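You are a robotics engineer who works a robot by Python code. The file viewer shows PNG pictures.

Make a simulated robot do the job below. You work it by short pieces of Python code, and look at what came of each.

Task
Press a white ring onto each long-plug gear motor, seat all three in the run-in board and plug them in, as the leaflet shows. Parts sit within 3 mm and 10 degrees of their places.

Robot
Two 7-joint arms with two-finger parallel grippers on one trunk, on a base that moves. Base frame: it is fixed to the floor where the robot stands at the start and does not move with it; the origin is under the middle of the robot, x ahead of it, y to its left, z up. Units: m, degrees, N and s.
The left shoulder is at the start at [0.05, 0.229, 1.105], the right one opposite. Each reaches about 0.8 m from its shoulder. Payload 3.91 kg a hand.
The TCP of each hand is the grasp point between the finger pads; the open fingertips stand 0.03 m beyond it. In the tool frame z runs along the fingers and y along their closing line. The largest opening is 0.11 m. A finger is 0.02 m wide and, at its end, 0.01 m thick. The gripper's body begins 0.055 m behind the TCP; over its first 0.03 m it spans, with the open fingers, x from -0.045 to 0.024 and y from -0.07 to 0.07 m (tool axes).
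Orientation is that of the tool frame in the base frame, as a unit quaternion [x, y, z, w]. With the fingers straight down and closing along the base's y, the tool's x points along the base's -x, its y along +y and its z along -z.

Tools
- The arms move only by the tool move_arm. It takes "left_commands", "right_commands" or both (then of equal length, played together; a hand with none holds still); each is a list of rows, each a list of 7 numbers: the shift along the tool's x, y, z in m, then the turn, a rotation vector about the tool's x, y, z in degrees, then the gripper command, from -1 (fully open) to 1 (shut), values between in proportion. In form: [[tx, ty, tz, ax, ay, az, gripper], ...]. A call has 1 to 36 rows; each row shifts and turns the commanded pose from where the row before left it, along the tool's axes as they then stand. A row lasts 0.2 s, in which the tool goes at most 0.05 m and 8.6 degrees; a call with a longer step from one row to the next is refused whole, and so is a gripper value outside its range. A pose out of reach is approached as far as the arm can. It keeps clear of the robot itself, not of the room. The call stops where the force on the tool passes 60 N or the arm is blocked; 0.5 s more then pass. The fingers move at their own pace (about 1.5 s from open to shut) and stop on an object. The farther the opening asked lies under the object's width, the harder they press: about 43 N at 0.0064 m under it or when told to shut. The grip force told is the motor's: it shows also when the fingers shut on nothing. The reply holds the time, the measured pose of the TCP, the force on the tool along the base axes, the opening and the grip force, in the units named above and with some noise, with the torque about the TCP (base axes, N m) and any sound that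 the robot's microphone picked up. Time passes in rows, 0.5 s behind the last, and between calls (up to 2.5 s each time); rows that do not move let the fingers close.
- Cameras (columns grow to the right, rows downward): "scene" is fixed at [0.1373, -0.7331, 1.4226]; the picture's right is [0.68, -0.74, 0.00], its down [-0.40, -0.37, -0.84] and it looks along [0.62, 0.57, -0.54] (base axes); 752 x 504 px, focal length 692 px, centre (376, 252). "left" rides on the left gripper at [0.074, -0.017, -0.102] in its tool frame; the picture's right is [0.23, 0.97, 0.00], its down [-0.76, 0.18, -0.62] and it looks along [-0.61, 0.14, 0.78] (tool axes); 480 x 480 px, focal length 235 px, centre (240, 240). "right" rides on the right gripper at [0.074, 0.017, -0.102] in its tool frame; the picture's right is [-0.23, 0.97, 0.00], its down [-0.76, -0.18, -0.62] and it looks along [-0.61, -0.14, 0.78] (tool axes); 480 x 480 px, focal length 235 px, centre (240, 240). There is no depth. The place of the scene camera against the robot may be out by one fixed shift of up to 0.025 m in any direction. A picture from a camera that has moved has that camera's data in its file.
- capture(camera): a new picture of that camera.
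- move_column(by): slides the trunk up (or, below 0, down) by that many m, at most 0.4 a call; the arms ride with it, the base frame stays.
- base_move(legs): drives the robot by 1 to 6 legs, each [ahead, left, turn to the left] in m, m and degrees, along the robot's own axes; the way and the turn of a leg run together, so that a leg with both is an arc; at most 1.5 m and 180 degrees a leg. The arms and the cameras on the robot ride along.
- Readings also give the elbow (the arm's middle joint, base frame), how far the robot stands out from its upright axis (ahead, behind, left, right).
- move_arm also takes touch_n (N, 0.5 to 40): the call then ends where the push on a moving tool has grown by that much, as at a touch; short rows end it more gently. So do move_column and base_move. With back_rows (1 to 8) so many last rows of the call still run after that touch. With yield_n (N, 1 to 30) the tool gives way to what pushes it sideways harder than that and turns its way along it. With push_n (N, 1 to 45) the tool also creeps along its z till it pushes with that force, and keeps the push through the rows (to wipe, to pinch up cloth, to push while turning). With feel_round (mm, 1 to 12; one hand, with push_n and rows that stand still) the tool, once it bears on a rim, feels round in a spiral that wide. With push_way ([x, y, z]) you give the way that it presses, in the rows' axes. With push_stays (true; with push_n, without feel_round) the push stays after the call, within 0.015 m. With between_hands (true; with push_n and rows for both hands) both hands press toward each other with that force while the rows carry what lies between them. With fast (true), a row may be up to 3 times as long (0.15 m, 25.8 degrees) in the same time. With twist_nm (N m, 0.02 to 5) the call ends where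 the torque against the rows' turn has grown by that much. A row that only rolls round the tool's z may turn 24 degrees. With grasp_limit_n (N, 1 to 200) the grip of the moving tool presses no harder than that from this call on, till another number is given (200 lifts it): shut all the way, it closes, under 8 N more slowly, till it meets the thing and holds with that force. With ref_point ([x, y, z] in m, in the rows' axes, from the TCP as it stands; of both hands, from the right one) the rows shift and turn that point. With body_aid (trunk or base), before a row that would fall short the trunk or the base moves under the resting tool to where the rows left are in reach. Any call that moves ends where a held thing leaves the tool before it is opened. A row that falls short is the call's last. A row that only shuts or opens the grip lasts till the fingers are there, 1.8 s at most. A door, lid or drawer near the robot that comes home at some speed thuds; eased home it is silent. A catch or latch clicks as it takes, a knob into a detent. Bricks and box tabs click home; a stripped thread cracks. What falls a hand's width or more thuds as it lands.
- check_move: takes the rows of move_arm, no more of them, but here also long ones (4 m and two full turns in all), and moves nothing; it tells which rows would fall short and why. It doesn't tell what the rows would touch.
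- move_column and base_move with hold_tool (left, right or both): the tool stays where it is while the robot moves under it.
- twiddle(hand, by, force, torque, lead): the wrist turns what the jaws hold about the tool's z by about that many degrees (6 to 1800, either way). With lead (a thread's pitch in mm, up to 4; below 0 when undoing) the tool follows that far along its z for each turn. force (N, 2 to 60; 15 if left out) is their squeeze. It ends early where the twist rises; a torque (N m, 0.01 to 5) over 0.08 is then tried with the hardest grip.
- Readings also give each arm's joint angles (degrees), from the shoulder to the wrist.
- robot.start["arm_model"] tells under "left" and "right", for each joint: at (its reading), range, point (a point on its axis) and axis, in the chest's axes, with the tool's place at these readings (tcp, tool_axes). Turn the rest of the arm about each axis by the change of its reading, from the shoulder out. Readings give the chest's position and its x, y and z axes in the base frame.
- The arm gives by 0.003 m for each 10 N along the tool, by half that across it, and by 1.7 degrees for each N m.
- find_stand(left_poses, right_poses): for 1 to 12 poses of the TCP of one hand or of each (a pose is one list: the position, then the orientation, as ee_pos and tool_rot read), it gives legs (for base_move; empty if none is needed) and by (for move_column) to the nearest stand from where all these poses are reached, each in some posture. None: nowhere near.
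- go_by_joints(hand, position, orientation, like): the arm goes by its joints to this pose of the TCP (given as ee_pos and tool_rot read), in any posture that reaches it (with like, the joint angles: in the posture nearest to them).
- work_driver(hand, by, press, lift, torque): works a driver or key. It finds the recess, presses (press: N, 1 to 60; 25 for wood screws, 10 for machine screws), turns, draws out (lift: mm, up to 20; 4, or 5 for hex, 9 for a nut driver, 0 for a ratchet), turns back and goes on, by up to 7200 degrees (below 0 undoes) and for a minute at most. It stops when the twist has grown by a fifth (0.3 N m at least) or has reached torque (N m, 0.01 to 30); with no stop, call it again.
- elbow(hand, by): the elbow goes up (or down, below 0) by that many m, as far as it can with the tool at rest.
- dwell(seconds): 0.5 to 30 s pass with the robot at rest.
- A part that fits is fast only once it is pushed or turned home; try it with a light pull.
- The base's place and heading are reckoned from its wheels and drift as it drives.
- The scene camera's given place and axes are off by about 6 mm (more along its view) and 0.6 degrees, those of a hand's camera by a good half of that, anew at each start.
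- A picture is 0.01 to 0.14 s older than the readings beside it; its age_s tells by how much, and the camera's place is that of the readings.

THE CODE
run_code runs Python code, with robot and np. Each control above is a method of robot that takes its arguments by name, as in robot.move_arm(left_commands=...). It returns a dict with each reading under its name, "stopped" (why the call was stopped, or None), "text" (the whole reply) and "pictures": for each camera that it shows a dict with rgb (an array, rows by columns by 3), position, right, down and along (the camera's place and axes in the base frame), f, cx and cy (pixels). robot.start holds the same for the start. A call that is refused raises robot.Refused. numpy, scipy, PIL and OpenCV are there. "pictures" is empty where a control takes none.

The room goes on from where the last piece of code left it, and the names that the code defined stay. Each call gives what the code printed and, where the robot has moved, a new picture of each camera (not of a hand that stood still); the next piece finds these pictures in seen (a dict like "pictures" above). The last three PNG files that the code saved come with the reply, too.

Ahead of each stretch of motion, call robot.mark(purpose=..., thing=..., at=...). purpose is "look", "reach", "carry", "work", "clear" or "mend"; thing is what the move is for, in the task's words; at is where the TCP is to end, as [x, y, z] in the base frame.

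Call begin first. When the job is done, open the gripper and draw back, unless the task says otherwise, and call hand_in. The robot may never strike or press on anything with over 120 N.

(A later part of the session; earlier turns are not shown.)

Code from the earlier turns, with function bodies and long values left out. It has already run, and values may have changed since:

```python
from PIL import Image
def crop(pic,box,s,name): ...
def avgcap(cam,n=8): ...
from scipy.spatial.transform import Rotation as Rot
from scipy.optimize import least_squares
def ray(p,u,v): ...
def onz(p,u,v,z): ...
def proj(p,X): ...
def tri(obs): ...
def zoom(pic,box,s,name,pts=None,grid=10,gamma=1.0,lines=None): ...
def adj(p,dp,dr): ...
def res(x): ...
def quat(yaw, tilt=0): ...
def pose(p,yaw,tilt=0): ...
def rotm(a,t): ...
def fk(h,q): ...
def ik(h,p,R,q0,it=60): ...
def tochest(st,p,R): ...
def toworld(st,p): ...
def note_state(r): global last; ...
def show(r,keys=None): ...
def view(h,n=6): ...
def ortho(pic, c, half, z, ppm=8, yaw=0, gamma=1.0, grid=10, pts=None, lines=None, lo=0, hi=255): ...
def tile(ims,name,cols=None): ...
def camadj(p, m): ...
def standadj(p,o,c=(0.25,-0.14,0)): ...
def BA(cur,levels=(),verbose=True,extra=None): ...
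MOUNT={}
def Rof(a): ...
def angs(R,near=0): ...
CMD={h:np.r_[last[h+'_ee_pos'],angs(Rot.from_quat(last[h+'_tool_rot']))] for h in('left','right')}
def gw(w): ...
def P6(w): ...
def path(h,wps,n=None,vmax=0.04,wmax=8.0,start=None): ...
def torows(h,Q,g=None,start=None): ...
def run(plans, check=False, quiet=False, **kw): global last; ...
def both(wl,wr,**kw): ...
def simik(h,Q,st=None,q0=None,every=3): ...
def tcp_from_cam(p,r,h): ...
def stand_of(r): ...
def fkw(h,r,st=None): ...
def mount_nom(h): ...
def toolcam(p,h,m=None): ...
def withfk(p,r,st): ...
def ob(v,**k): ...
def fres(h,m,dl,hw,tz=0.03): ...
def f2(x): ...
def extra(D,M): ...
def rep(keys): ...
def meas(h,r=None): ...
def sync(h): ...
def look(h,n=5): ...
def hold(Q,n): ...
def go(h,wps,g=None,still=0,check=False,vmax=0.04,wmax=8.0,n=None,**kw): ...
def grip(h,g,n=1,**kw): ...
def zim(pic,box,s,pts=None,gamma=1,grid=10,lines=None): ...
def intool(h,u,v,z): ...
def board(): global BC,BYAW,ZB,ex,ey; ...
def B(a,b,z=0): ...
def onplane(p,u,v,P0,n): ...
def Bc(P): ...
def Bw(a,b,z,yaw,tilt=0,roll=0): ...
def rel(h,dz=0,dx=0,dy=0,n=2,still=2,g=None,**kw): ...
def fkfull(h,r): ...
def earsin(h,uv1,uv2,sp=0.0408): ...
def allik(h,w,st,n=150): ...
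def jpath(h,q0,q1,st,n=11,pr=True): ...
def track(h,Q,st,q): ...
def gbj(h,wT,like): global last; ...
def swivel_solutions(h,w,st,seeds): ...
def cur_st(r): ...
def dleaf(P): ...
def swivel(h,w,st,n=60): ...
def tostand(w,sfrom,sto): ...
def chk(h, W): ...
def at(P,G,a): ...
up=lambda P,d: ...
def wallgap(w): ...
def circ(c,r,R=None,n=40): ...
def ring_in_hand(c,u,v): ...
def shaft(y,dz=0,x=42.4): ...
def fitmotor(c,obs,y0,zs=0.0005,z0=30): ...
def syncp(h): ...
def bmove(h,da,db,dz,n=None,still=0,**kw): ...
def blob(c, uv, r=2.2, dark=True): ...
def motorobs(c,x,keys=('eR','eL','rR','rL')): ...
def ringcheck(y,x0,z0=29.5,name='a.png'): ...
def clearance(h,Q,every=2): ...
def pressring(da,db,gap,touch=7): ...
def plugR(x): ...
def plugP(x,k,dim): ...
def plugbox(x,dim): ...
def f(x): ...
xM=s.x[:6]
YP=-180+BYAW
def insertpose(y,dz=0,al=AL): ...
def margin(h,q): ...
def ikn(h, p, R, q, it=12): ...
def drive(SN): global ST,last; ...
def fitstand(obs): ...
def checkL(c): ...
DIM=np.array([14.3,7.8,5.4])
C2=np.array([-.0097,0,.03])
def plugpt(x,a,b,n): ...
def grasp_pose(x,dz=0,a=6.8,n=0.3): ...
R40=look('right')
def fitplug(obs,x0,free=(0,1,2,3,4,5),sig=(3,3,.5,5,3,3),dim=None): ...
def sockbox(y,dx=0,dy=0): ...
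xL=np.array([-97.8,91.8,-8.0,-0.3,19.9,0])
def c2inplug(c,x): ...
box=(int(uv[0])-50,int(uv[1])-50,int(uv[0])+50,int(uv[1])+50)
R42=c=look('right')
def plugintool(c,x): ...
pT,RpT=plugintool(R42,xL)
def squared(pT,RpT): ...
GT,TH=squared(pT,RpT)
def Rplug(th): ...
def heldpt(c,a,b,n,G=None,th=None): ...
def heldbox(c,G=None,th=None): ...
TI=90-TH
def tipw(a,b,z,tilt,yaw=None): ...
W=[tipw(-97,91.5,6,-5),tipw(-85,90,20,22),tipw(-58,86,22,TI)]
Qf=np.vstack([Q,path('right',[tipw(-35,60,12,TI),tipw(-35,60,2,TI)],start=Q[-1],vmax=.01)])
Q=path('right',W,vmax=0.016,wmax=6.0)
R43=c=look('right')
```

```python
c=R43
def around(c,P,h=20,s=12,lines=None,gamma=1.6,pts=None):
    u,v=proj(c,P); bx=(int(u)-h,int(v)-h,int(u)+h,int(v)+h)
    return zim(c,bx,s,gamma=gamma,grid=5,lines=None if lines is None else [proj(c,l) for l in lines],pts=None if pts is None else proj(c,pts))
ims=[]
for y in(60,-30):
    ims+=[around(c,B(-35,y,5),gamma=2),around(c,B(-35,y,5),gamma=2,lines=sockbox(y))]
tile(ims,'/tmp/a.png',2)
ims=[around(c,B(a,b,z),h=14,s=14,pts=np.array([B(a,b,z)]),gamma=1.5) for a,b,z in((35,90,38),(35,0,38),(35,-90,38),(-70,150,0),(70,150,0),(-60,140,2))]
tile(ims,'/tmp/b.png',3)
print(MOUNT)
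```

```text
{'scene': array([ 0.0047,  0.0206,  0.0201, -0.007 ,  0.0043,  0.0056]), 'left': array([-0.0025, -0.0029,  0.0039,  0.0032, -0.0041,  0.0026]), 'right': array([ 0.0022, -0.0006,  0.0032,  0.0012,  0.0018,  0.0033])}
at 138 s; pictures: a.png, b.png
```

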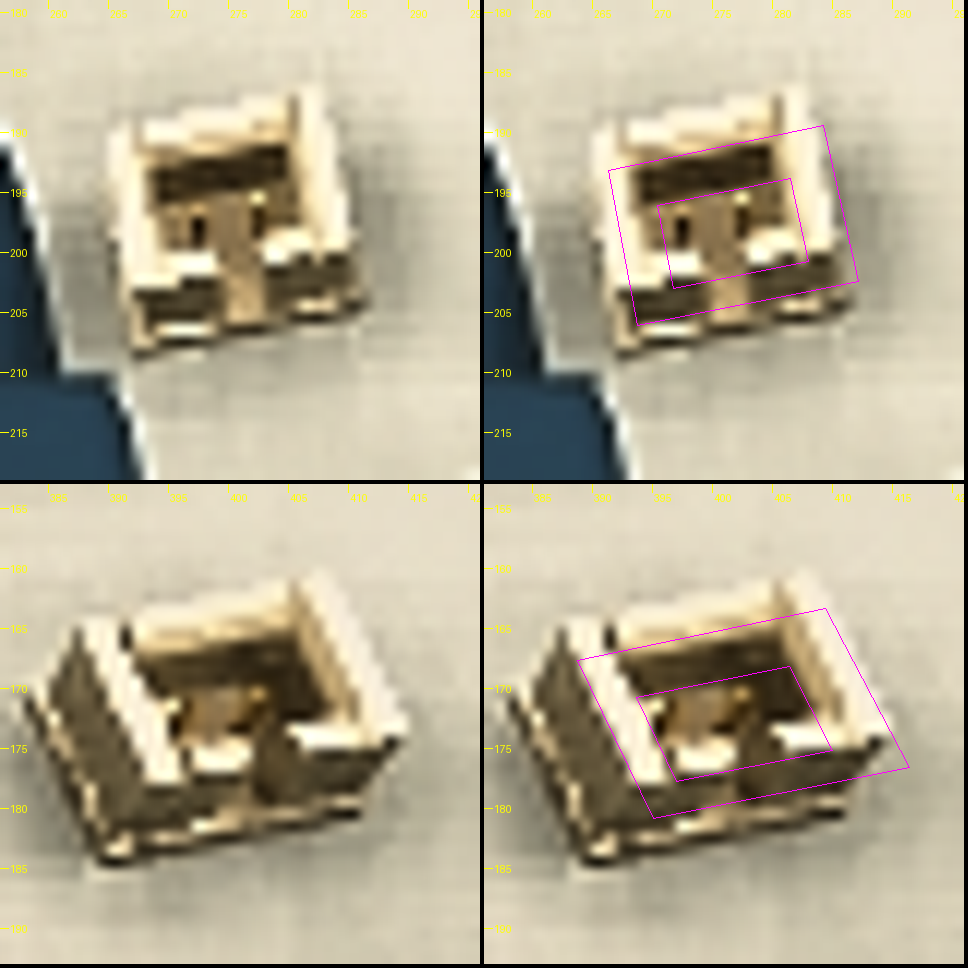

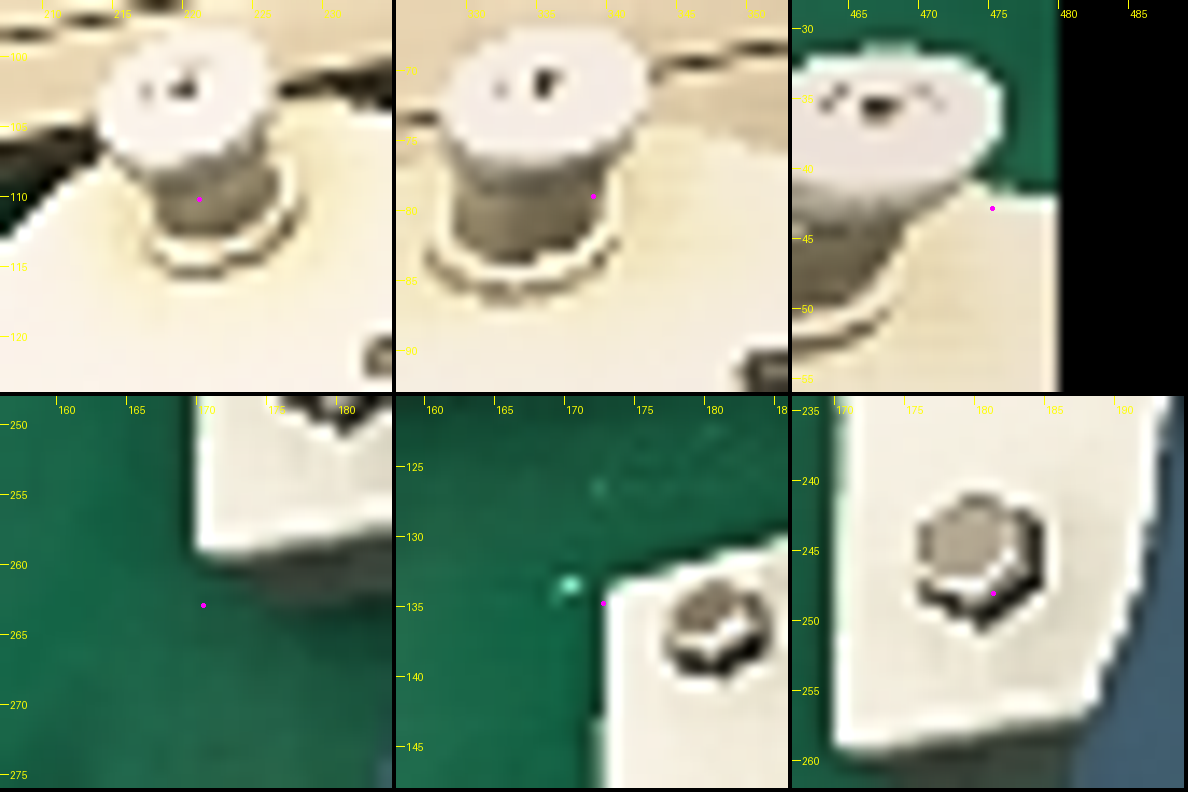

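```python
def camshift(c,o):
    # o: shift (mm, board axes) of camera and tool, then a small turn (deg, board axes) about the held tip
    q=dict(c); Rb=Rot.from_euler('z',BYAW,degrees=True); d=Rb.apply(o[:3])/1000; R=Rot.from_rotvec(Rb.apply(o[3:6]),degrees=True)
    piv=c['tcp']+c['Rt'].apply([-.0155,0,.0335])
    for k in('position','tcp'): q[k]=piv+d+R.apply(c[k]-piv)
    for k in('right','down','along'): q[k]=R.apply(c[k])
    q['Rt']=R*c['Rt']; return q
def pnp(c,obs,sr=.3,o0=np.zeros(6),st=3):
    f=lambda o: np.r_[np.concatenate([(proj(camshift(c,o),X)-uv)/.35 for X,uv in obs]),(o[:3]-o0[:3])/st,(o[3:]-o0[3:])/sr]
    s=least_squares(f,o0); C=np.linalg.inv(s.jac.T@s.jac)
    print('cam shift',s.x.round(2),'sd',np.sqrt(np.diag(C)).round(2),'res',(s.fun[:-6]*.35).round(1)); return s.x
def sockobs(y,uv): return [(B(-35+6*a,y+7*b,7),np.array(p)) for (a,b),p in zip(((1,1),(1,-1),(-1,-1),(-1,1)),uv)]
obs43=sockobs(60,[(265.0,189.7),(282.8,186.2),(285.3,199.8),(266.8,203.3)])+sockobs(-30,[(382.5,164.3),(402.8,160.2),(410.2,173.9),(388.3,178.2)])+[(B(-70,150,-.7),np.array([170.0,259.8])),(B(69.3,149.5,0),np.array([172.8,133.8]))]
o43=pnp(R43,obs43); pnp(R43,obs43,sr=.02); pnp(R43,obs43,sr=2)
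c=camshift(R43,o43); print(Bc(heldpt(c,0,0,0)))
edges=[np.array([B(-70,y,0) for y in np.linspace(150,-150,20)]),np.array([B(x,150,0) for x in np.linspace(-70,70,20)]),np.array([B(70,y,0) for y in np.linspace(150,-150,20)])]
tile([ortho(c,B(0,40,0),(85,125),ZB,ppm=5,yaw=BYAW,lines=edges+sockbox(60)+sockbox(-30),gamma=1.5)],'/tmp/a.png')
# the same for the view at the grasp
c=R42
tile([around(c,B(-35,60,5),h=28,s=12,gamma=1.2),around(c,B(-35,60,5),h=28,s=12,gamma=1.2,lines=sockbox(60))],'/tmp/b.png')
```

```text
cam shift [-4.51 -0.69  2.08 -0.45  0.01 -0.45] sd [0.18 0.18 0.3  0.15 0.19 0.1 ] res [-0.6  0.6 -0.9  0.3 -0.5 -0.7  0.  -0.5  0.7  0.8  0.3  0.6 -0.4 -0.4  0.9 -0.4  0.9 -0.5 -0.6  0.3]
cam shift [-4.87 -1.32  2.41 -0.    0.   -0.02] sd [0.16 0.1  0.21 0.02 0.02 0.02] res [-0.9  0.5 -1.2  0.4 -0.9 -0.6 -0.4 -0.5  0.8  0.9  0.6  0.7 -0.2 -0.2  1.  -0.3  0.9 -1.1  0.3  0.2]
cam shift [-4.43 -0.45  1.78 -0.67 -0.13 -0.58] sd [0.18 0.21 0.36 0.18 0.25 0.11] res [-0.5  0.5 -0.8  0.3 -0.3 -0.7  0.2 -0.5  0.6  0.8  0.1  0.7 -0.5 -0.3  0.9 -0.5  0.8 -0.5 -0.8  0.3]
[-63.1222  86.3197  24.9082]
at 138 s; pictures: a.png, b.png
```

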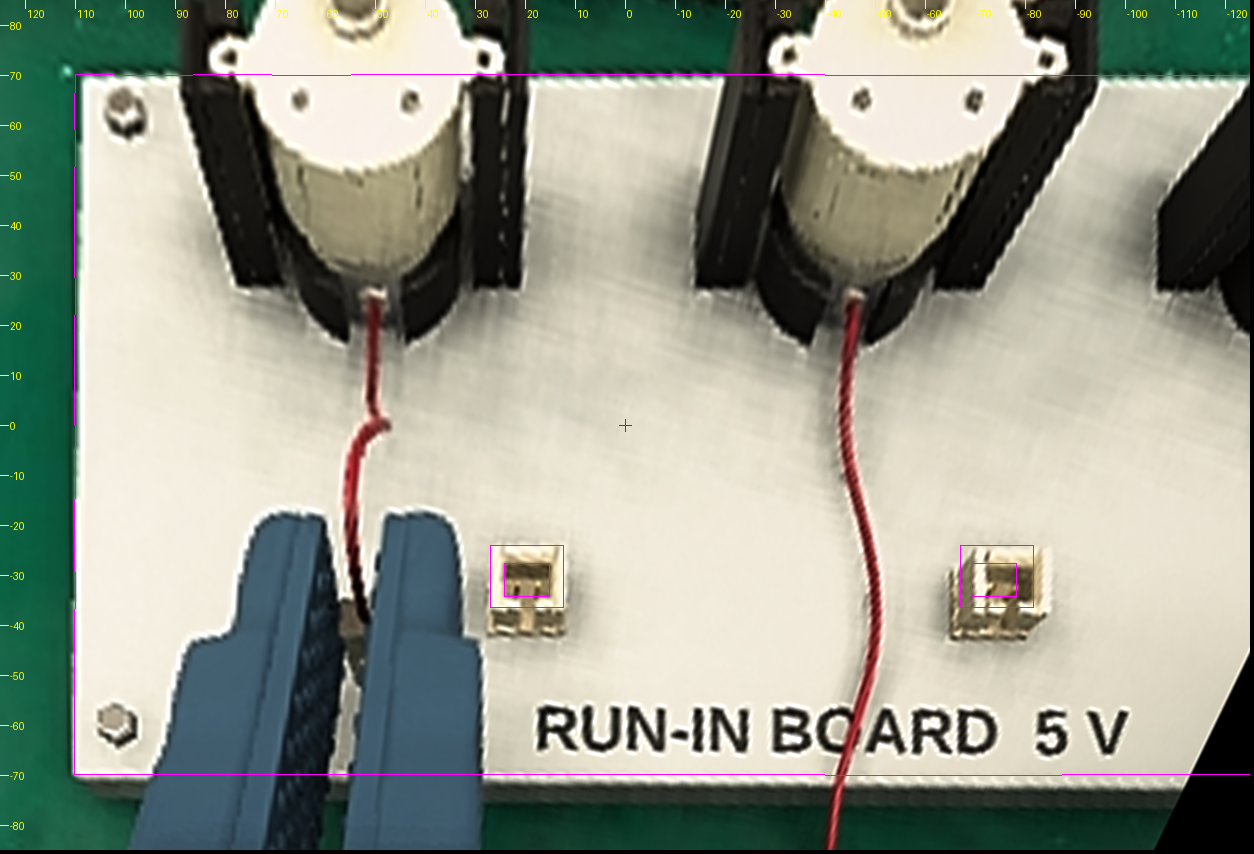

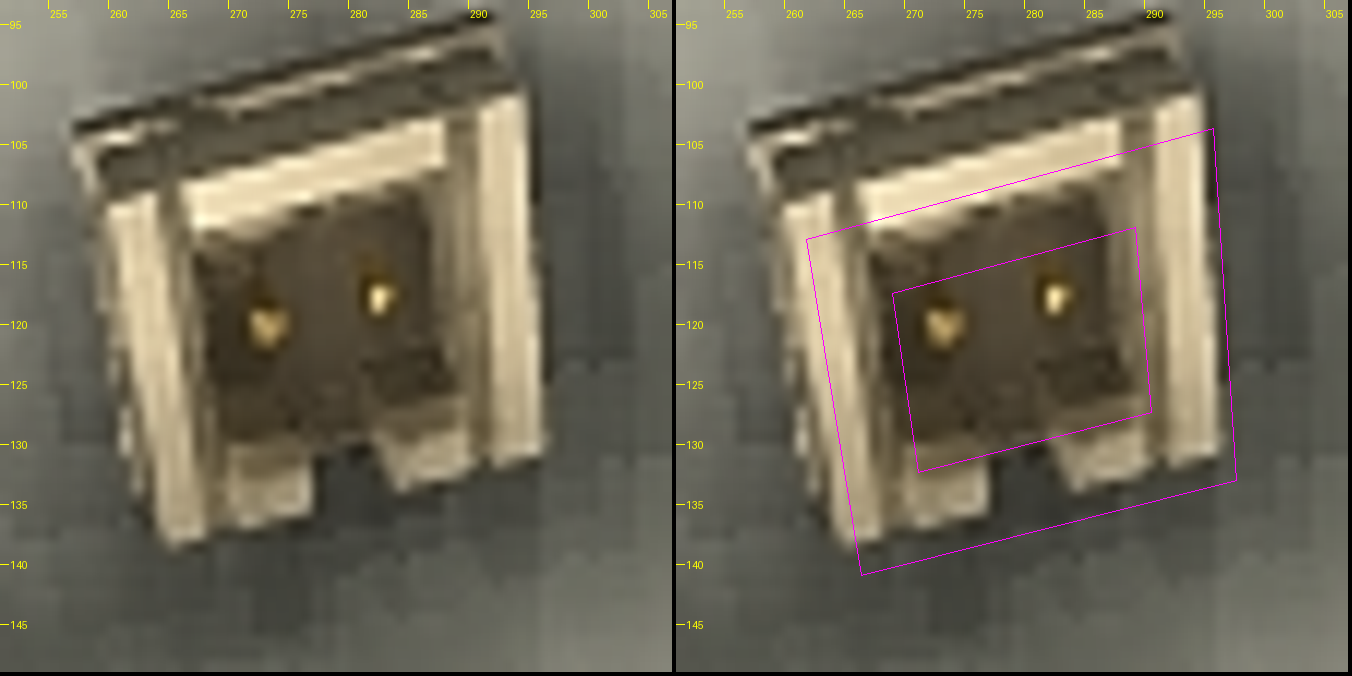

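```python
def org(c,P,h):
    u,v=proj(c,P); return np.array([int(u)-h,int(v)-h])
print(org(R43,B(-35,60,5),20),org(R43,B(-35,-30,5),20),org(R43,B(-70,150,0),14),org(R43,B(70,150,0),14),org(R42,B(-35,60,5),28))
oL=org(R43,B(-35,60,5),20); oM=org(R43,B(-35,-30,5),20)
obs43=sockobs(60,oL+np.array([(108,128),(322,86),(352,250),(130,292)])/12)+sockobs(-30,oM+(np.array([(78,620),(322,570),(410,735),(148,786)])-[0,484])/12)+[(B(-70,150,-.7),np.array([170.0,259.8])),(B(69.3,149.5,0),np.array([172.8,133.8]))]
o43=pnp(R43,obs43); pnp(R43,obs43,sr=.02); pnp(R43,obs43,sr=2)
c=camshift(R43,o43); print(Bc(heldpt(c,0,0,0)))
tile([ortho(c,B(0,40,0),(85,125),ZB,ppm=5,yaw=BYAW,lines=edges+sockbox(60)+sockbox(-30),gamma=1.5)],'/tmp/a.png')
o=org(R42,B(-35,60,5),28)
obs42=sockobs(60,o+np.array([(106,205),(526,92),(546,455),(163,550)])/12)
o42=pnp(R42,obs42,sr=.1)
```

```text
[256 179] [381 153] [156 248] [158 120] [251  93]
cam shift [-2.53 -0.92 -0.69  0.26 -0.14  0.22] sd [0.17 0.17 0.28 0.14 0.19 0.1 ] res [-0.1  0.7 -0.1  0.4  0.3 -0.4  0.4 -0.2 -0.2  0.4  0.2  0.2 -0.3 -0.5  0.1 -0.4 -0.3  0.2  0.2 -0.4]
cam shift [-2.33 -0.6  -0.8   0.   -0.    0.01] sd [0.15 0.1  0.2  0.02 0.02 0.02] res [ 0.1  0.7  0.1  0.4  0.5 -0.4  0.6 -0.2 -0.3  0.3 -0.   0.2 -0.5 -0.5  0.1 -0.4 -0.2  0.4 -0.4 -0.7]
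cam shift [-2.58 -1.02 -0.63  0.35 -0.16  0.28] sd [0.18 0.2  0.34 0.18 0.24 0.11] res [-0.2  0.7 -0.1  0.4  0.2 -0.4  0.3 -0.1 -0.2  0.3  0.2  0.2 -0.2 -0.5  0.1 -0.4 -0.3  0.1  0.3 -0.4]
[-61.147   86.0924  22.1392]
cam shift [-1.76 -0.68 -1.51  0.    0.    0.01] sd [0.3  0.16 0.78 0.1  0.1  0.1 ] res [ 0.1  0.  -0.3 -0.1  0.1 -0.1  0.1  0.1]
at 138 s; pictures: a.png
```

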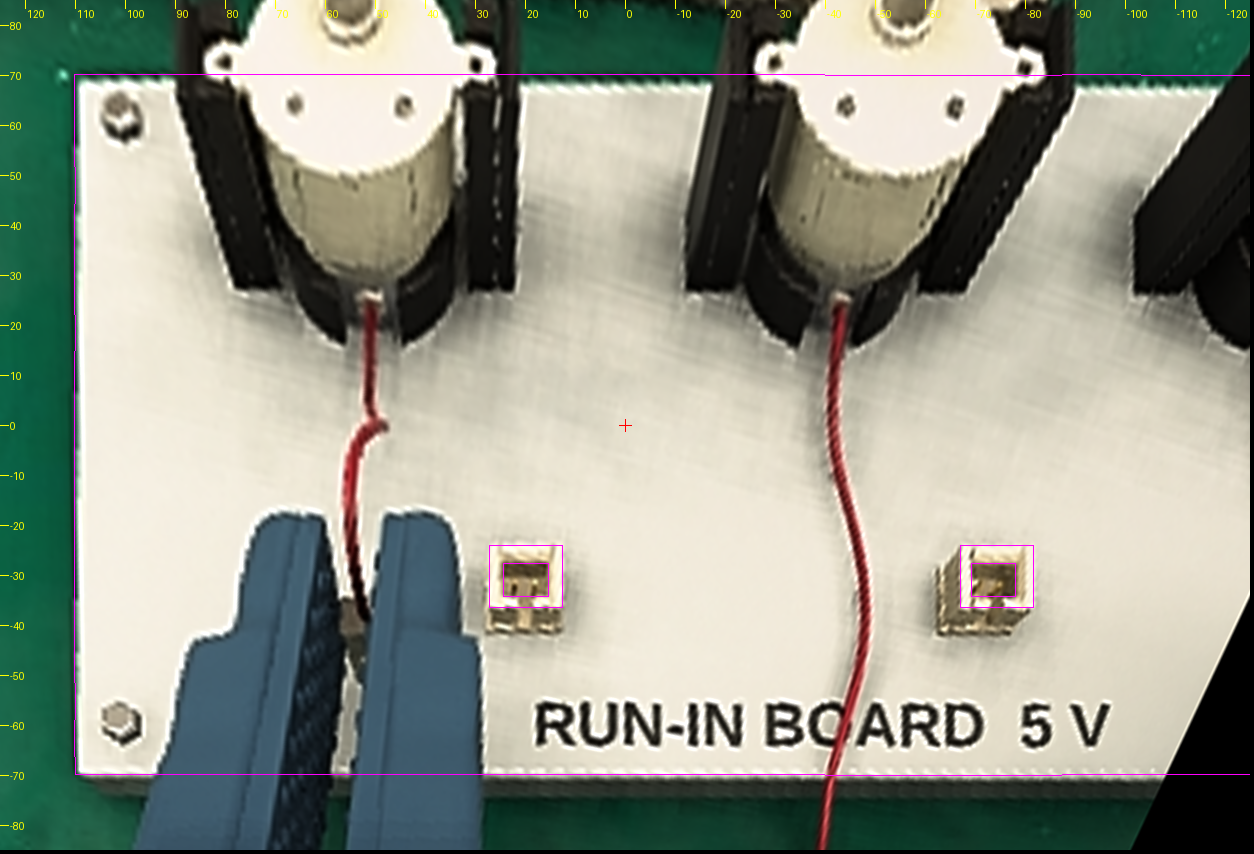

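```python
OFF=np.array([2.4,0.65,0.8])
def tipb(a,b,z,tilt=None,yaw=None): return tipw(a+OFF[0],b+OFF[1],z+OFF[2],TI if tilt is None else tilt,yaw)
Q=path('right',[tipb(-41,66,16),tipb(-35,60,10.5)],vmax=0.008)
r=run({'right':(hold(Q,1),None)})
R44=c=look('right')
cc=camshift(c,np.r_[-OFF,0,0,0])
print(Bc(heldpt(cc,0,0,0)),Bc(heldpt(cc,14,0,0)))
box=(205,180,275,250)
tile([zim(cc,box,10,gamma=1.2),zim(cc,box,10,gamma=1.2,lines=[proj(cc,l) for l in heldbox(cc)+sockbox(60)])],'/tmp/b.png')
tile([ortho(cc,B(0,40,0),(85,125),ZB,ppm=5,yaw=BYAW,lines=edges+sockbox(60)+sockbox(-30),gamma=1.5)],'/tmp/a.png')
```

```text
right rows 8 meas-cmd [ 0.17  0.85  0.58  0.5  -0.28 -0.32]
t 139.9 stopped None
right [ 0.6361 -0.083   0.8522] ypr [178.32  62.42   0.32] F [0.2, 0.1, 0.9] M [0.0, 0.01, -0.02] w 0.0069 gf 42.6 q [99.0, -3.1, -117.2, 96.1, -135.1, 99.0, 128.3] elb [0.5661, -0.3249, 1.0799]
  | right joints allow a turn about the tool's z of: [60.0, -190.0]
[-35.0155  60.8621  10.9635] [-34.9468  60.8982  24.9633]
at 140 s; pictures: scene, right, b.png, a.png
```

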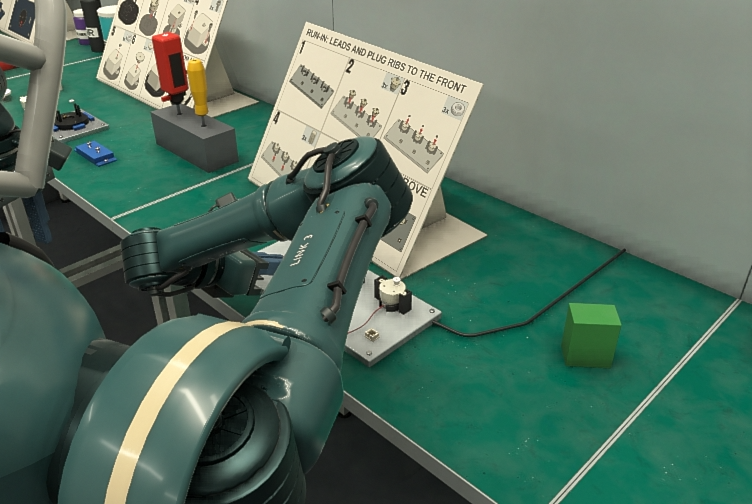

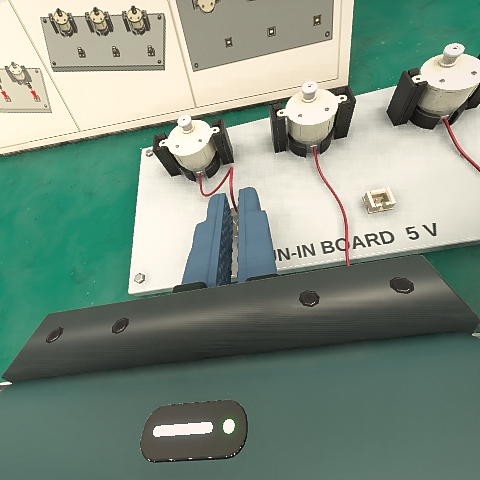

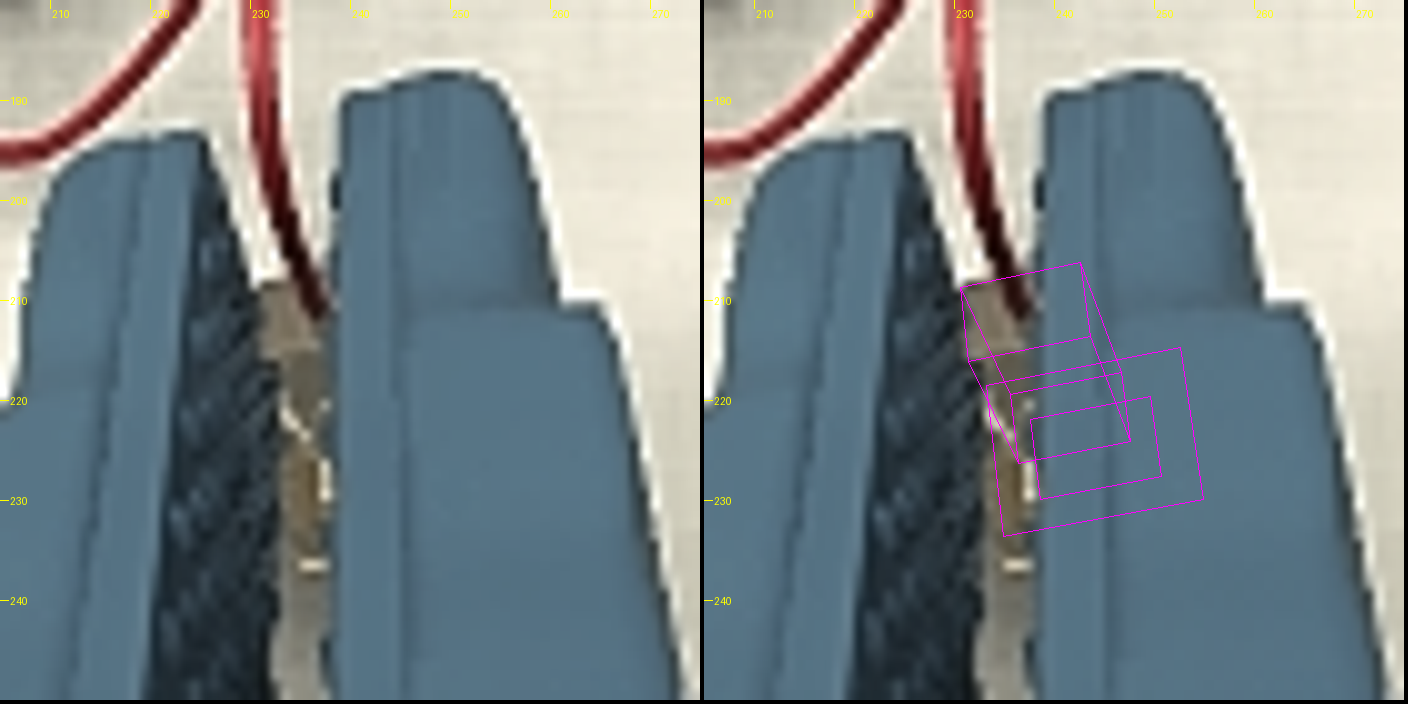

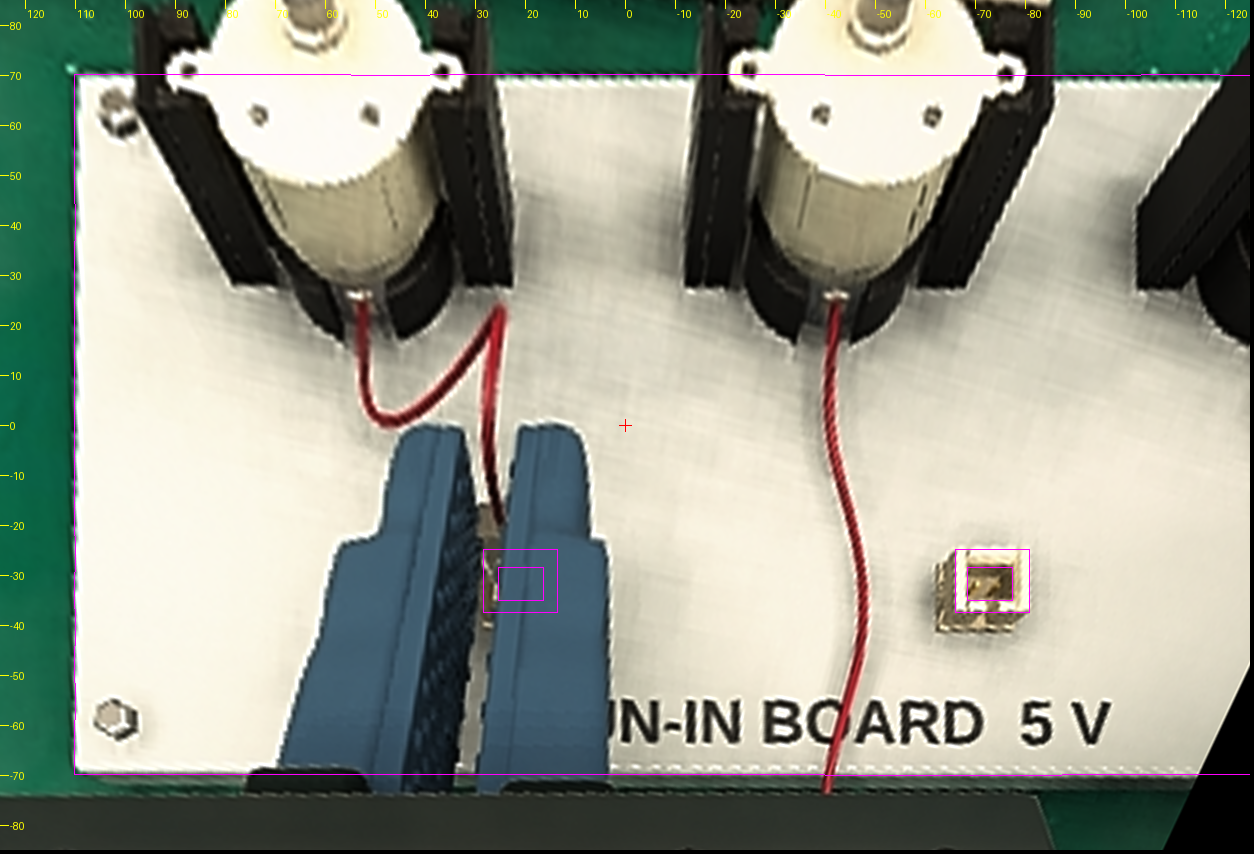

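```python
def tipnow(r=None):
    m=meas('right',r); return Bc(m[:3]+Rof(m[3:]).apply(GT))-OFF
def tipcmd(): m=CMD['right']; return Bc(m[:3]+Rof(m[3:]).apply(GT))-OFF
def keepang(a): 
    p=CMD['right'][:3]+Rof(CMD['right'][3:]).apply(GT); CMD['right'][3:]=a
AI=CMD['right'][3:].copy()
robot.mark(purpose='work',thing='plug of the left gear motor',at=[float(v) for v in tipb(-34.6,59.2,2)[:3]])
zs=[9.6,8.4,7.2,6,5,4,3,2,1,0,-1]
Q=np.array([tipb(-34.6,59.2,z) for z in zs])
r=run({'right':(Q,None)},touch_n=5)
CMD['right'][3:]=AI
print(r['text'][:400]); print(tipnow(),tipcmd())
R45=c=look('right'); cc=camshift(c,np.r_[-OFF,0,0,0])
tile([zim(cc,box,10,gamma=1.2),zim(cc,box,10,gamma=1.2,lines=[proj(cc,l) for l in heldbox(cc)+sockbox(60)])],'/tmp/b.png')
```

```text
right rows 11 meas-cmd [-0.19  0.85  3.71  0.02  0.01  0.04]
t 142.8 stopped stopped in row 11 (right hand): the force on the tool changed by as much as was asked; the commanded pose now lies on the row's line, as far along as the tool got
right [ 0.6345 -0.0834  0.8435] ypr [177.89  62.67   0.05] F [0.1, 0.1, 1.3] M [0.02, -0.03, 0.01] w 0.0069 gf 42.9 q [98.0, -3.4, -118.0, 95.7, -136.0, 99.0, 129.2] elb [0.5669, -0.3239, 1.0742]
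  | right joints allow a turn about the tool's z of: [60.0, -180.0]
  | heard: snap
  | stopped in row 11 (right hand): the force on the tool changed by as much as was asked; the commanded pose now lies on the row's line, as far along as the tool got
time_s: 142.8
left_ee_pos: [0.392, 0.1, 0.9385]
left_tool_rot: [0.813, -0.582, 0.001, 0.004]
left_force: [-0.2, 0.7, -0.2]
left_moment: [0.03, -0.02, 0.02]
left_gripper_width: 0.0499
left_grip_force: 0.0
left_joint angles: [113.8, 68.1, -98.2, 126.4, -74.4, 95.8, -34.0]
left_elbow: [0.1398, 0.2646, 1.0937]
right_ee_pos: [0.6345, -0.0834, 0.8435]
right_tool_rot: [0.854, -0.016, 0.52, 0.01]
right_fo
[-34.8223  60.075    2.7182] [-34.8279  60.0412   2.7139]
at 143 s; pictures: scene, right, b.png
```

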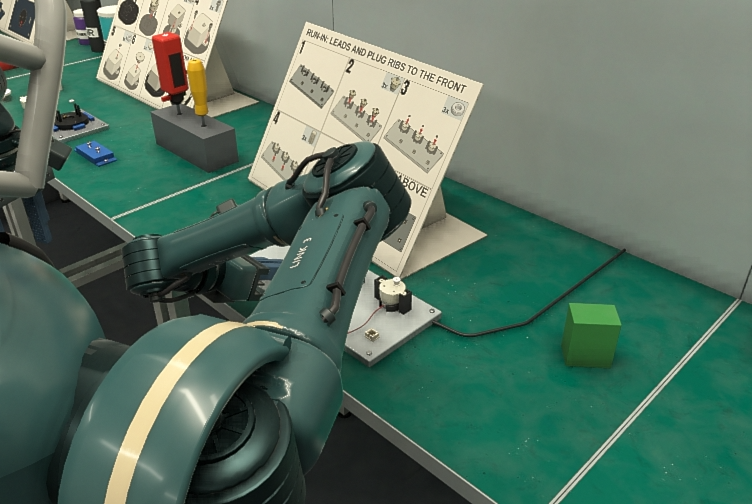

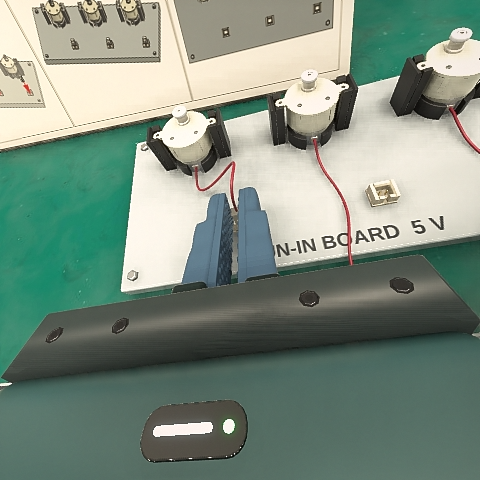

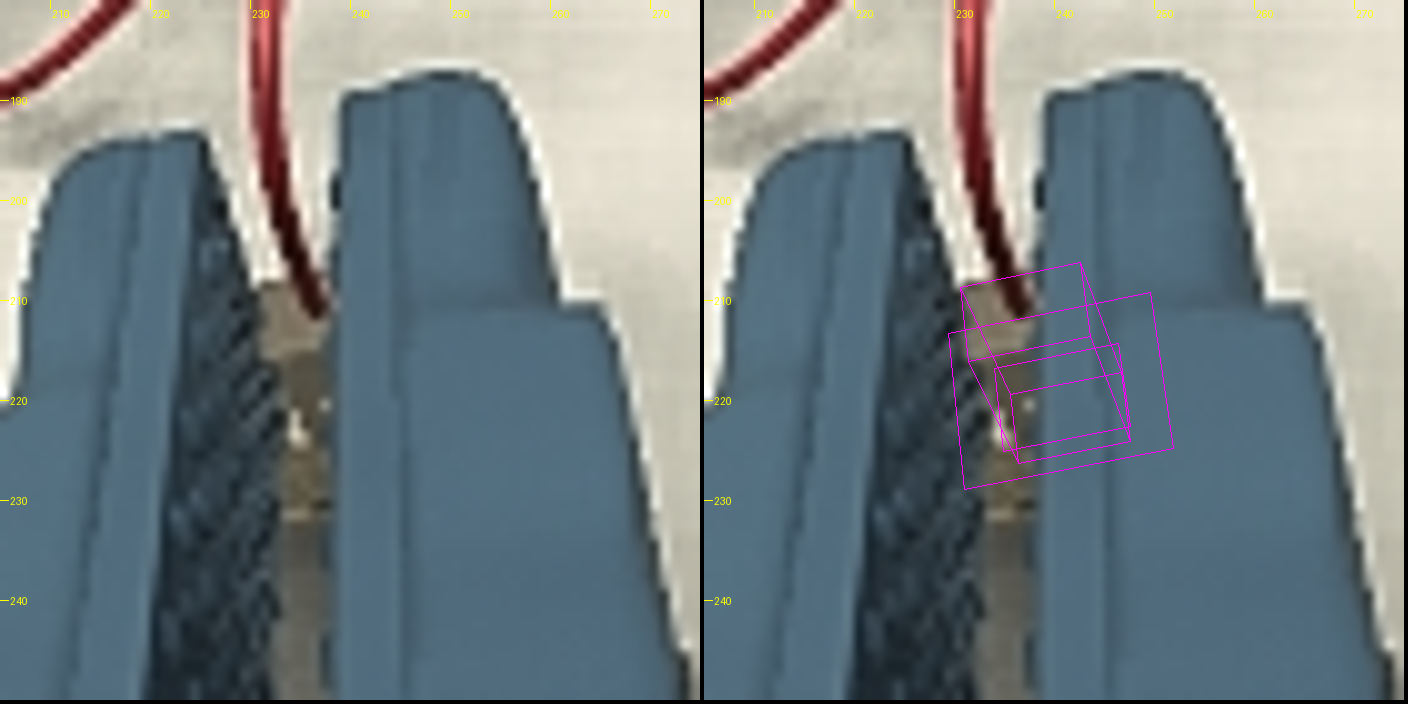

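```python
P0=CMD['right'].copy()
r=bmove('right',0,0,-3.5,n=3,still=2); print('pressed',tipnow(),tipcmd())
r=bmove('right',0,0,+5.5,n=4,still=2); print('pulled',tipnow(),tipcmd())
R46=c=look('right'); cc=camshift(c,np.r_[-OFF,0,0,0])
tile([zim(cc,box,10,gamma=1.2),zim(cc,box,10,gamma=1.2,lines=[proj(cc,l) for l in heldbox(cc)+sockbox(60)])],'/tmp/b.png')
```

```text
right rows 5 meas-cmd [-0.01  0.01  2.31 -0.28  0.41  0.21]
t 143.8 stopped None
right [ 0.6343 -0.0833  0.8432] ypr [177.3   63.18  -0.45] F [-1.0, -0.3, 7.8] M [-0.01, -0.07, -0.04] w 0.0069 gf 43.0 q [97.7, -3.6, -118.2, 95.5, -136.4, 99.3, 129.5] elb [0.5674, -0.3214, 1.072]
  | right joints allow a turn about the tool's z of: [60.0, -180.0]
pressed [-34.6273  60.0596   1.6813] [-34.8279  60.0412  -0.7861]
right rows 6 meas-cmd [-0.04 -0.48 -2.61  0.07 -0.21 -0.11]
t 145.1 stopped None
right [ 0.6345 -0.0833  0.8435] ypr [177.89  62.67   0.05] F [0.3, -0.3, -3.3] M [0.04, 0.0, -0.04] w 0.0069 gf 42.7 q [97.9, -3.3, -117.9, 95.7, -135.9, 99.0, 129.1] elb [0.5695, -0.3215, 1.0739]
  | right joints allow a turn about the tool's z of: [60.0, -190.0]
pulled [-34.9498  59.5235   2.0217] [-34.8279  60.0412   4.7139]
at 145 s; pictures: scene, b.png
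```

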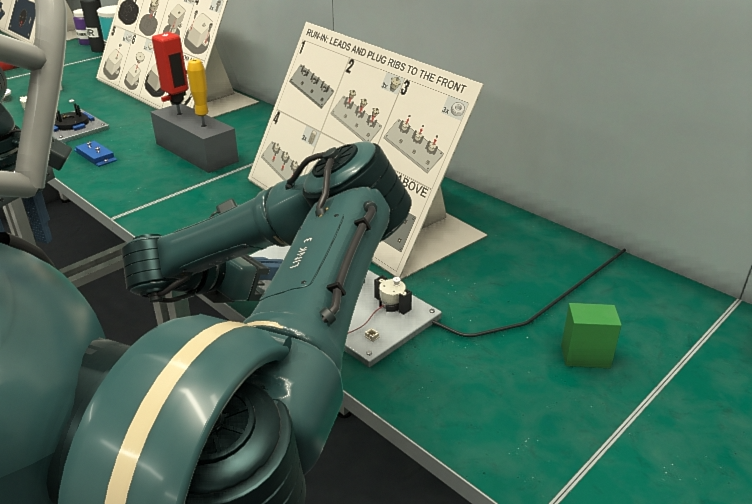

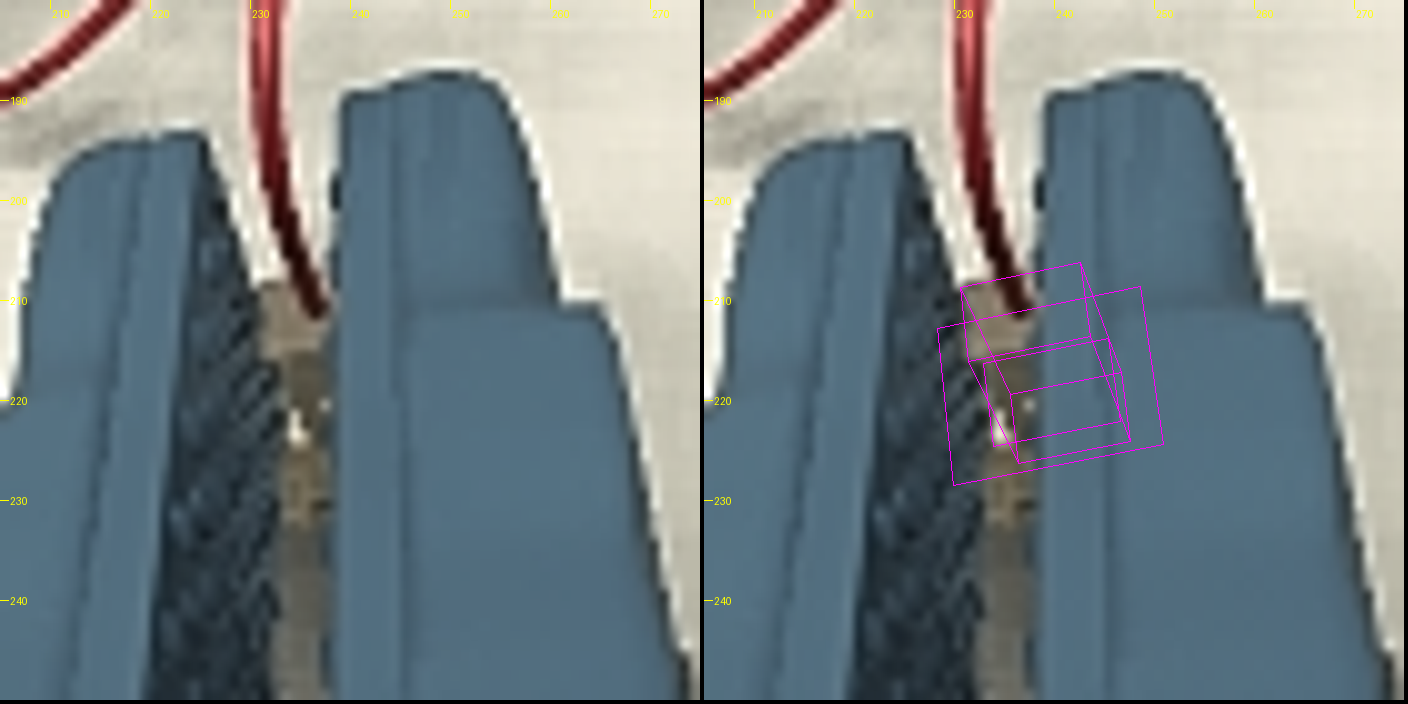

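```python
print(xM)
ims=[]
for c in (R40,R42):
    ims+=[around(c,plugpt(xM,7,0,0),h=22,s=12,gamma=1),around(c,plugpt(xM,7,0,0),h=22,s=12,gamma=1,lines=plugbox(xM,DIM))]
    print(org(c,plugpt(xM,7,0,0),22))
tile(ims,'/tmp/a.png',2)
```

```text
[-98.5036  -0.5028  -9.2651  -0.9827  19.7942   1.2784]
[355 148]
[366 163]
at 145 s; pictures: a.png
```

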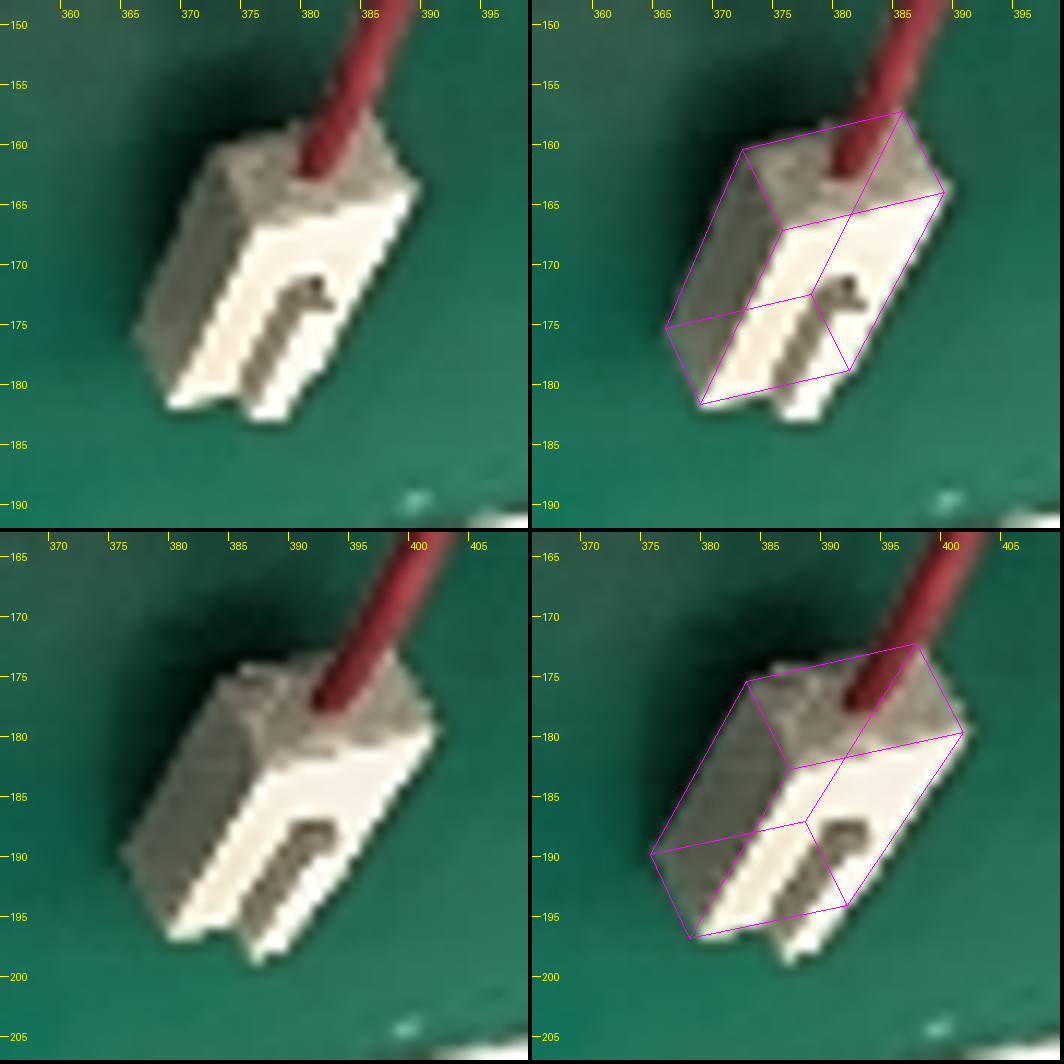

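```python
xM2=np.array([-97.5,0.3,-8.0,-0.9,19.9,0])
Pn=CMD['right'].copy(); Pn[2]-=0.0022
H=grasp_pose(xM2,dz=0.018)
W=[tipb(-55,60,13),tipb(-76,42,22,tilt=42),tipb(-94,8,20,tilt=8),H]
Q=path('right',W,vmax=0.02,wmax=6.5,start=Pn)
for q in Q:
    R=Rof(q[3:]); print((Bc(q[:3]+R.apply(C2))-OFF).round(1),(Bc(q[:3]+R.apply([.0097,0,.03]))-OFF).round(1),q[4].round(1))
G=gw(0.0195)
r=run({'right':(np.vstack([Pn,Pn,Q]),np.r_[1,[G]*(len(Q)+1)])},check=True)
```

```text
[-39.2  60.2  11.2] [-30.3  60.2  28.5] 62.8
[-50.7  60.2  16.7] [-41.8  60.2  33.9] 62.8
[-62.1  56.8  25.4] [-52.2  56.8  42. ] 59.2
[-67.3  51.7  27.9] [-55.6  51.7  43.4] 53.1
[-71.3  46.5  28.9] [-58.1  46.5  43.1] 47.0
[-74.5  41.1  28.4] [-59.9  41.1  41.1] 41.0
[-77.3  35.   27.2] [-61.3  35.   38.3] 34.9
[-79.9  28.4  26.2] [-62.9  28.4  35.5] 28.8
[-82.5  21.7  25.4] [-64.6  21.7  32.9] 22.8
[-85.1  15.4  24.8] [-66.5  15.4  30.4] 16.7
[-87.6  10.   24.5] [-68.5  10.   28.1] 10.6
[-90.    5.7  23.3] [-70.7   5.6  24.8] 4.6
[-92.    2.1  17.9] [-72.6   2.   17.4] -1.5
[-93.2   0.1  13.3] [-73.9  -0.1  11.4] -5.6
[-93.6  -0.4  11.8] [-74.4  -0.8   9.4] -7.0
every row is in reach
at 145 s; pictures: scene
```

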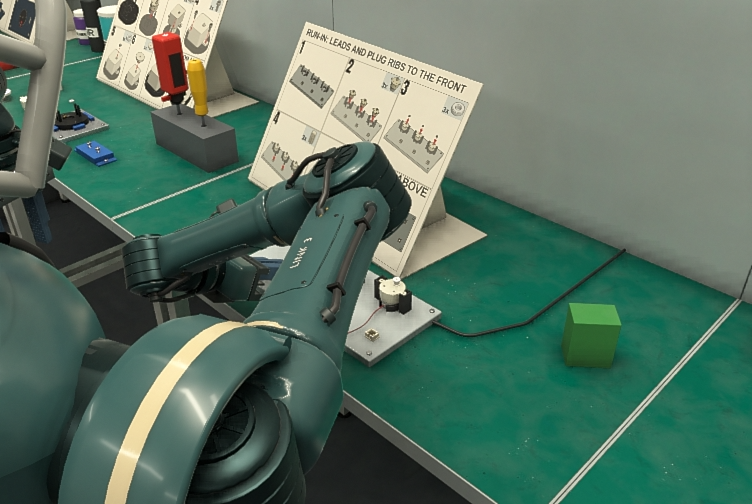

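```python
robot.mark(purpose='clear',thing='plug of the left gear motor',at=[float(v) for v in Q[1][:3]])
r=run({'right':(np.vstack([Pn,Pn]),np.r_[1,G])})
robot.mark(purpose='reach',thing='plug of the middle gear motor',at=[float(v) for v in grasp_pose(xM2)[:3]])
r=run({'right':(hold(Q,1),G)})
R47=c=look('right')
print(c2inplug(c,xM2))
Image.fromarray(np.clip(c['rgb'],0,255).astype('uint8')).resize((960,960),Image.BICUBIC).save('/tmp/a.png')
tile([around(c,plugpt(xM2,7,0,0),h=22,s=14,gamma=1),around(c,plugpt(xM2,7,0,0),h=22,s=14,gamma=1,lines=plugbox(xM2,DIM))],'/tmp/b.png'); print(org(c,plugpt(xM2,7,0,0),22))
```

```text
right rows 2 meas-cmd [ 0.68 -0.88 -1.14 -0.1  -0.17  0.09]
t 145.8 stopped None
right [ 0.6359 -0.0845  0.8425] ypr [177.67  62.67  -0.07] F [0.2, -0.6, -0.8] M [0.0, 0.01, 0.01] w 0.0195 gf 0.0 q [97.8, -3.2, -118.0, 95.7, -136.1, 98.9, 129.2] elb [0.5695, -0.3215, 1.0739]
  | right joints allow a turn about the tool's z of: [60.0, -180.0]
right rows 16 meas-cmd [ 0.22 -1.09 -1.42 -0.01 -0.25 -0.02]
t 149.1 stopped None
right [ 0.611  -0.1445  0.851 ] ypr [177.01  -7.34   0.08] F [0.4, 0.4, 0.3] M [0.01, -0.01, -0.02] w 0.0195 gf 0.0 q [88.6, 21.0, -88.3, 87.9, -84.1, 91.0, 91.4] elb [0.6037, -0.4455, 1.0341]
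  | right joints allow a turn about the tool's z of: [80.0, -260.0]
[12.6169 -1.0836 15.8944]
[215 180]
at 149 s; pictures: scene, right, a.png, b.png
```

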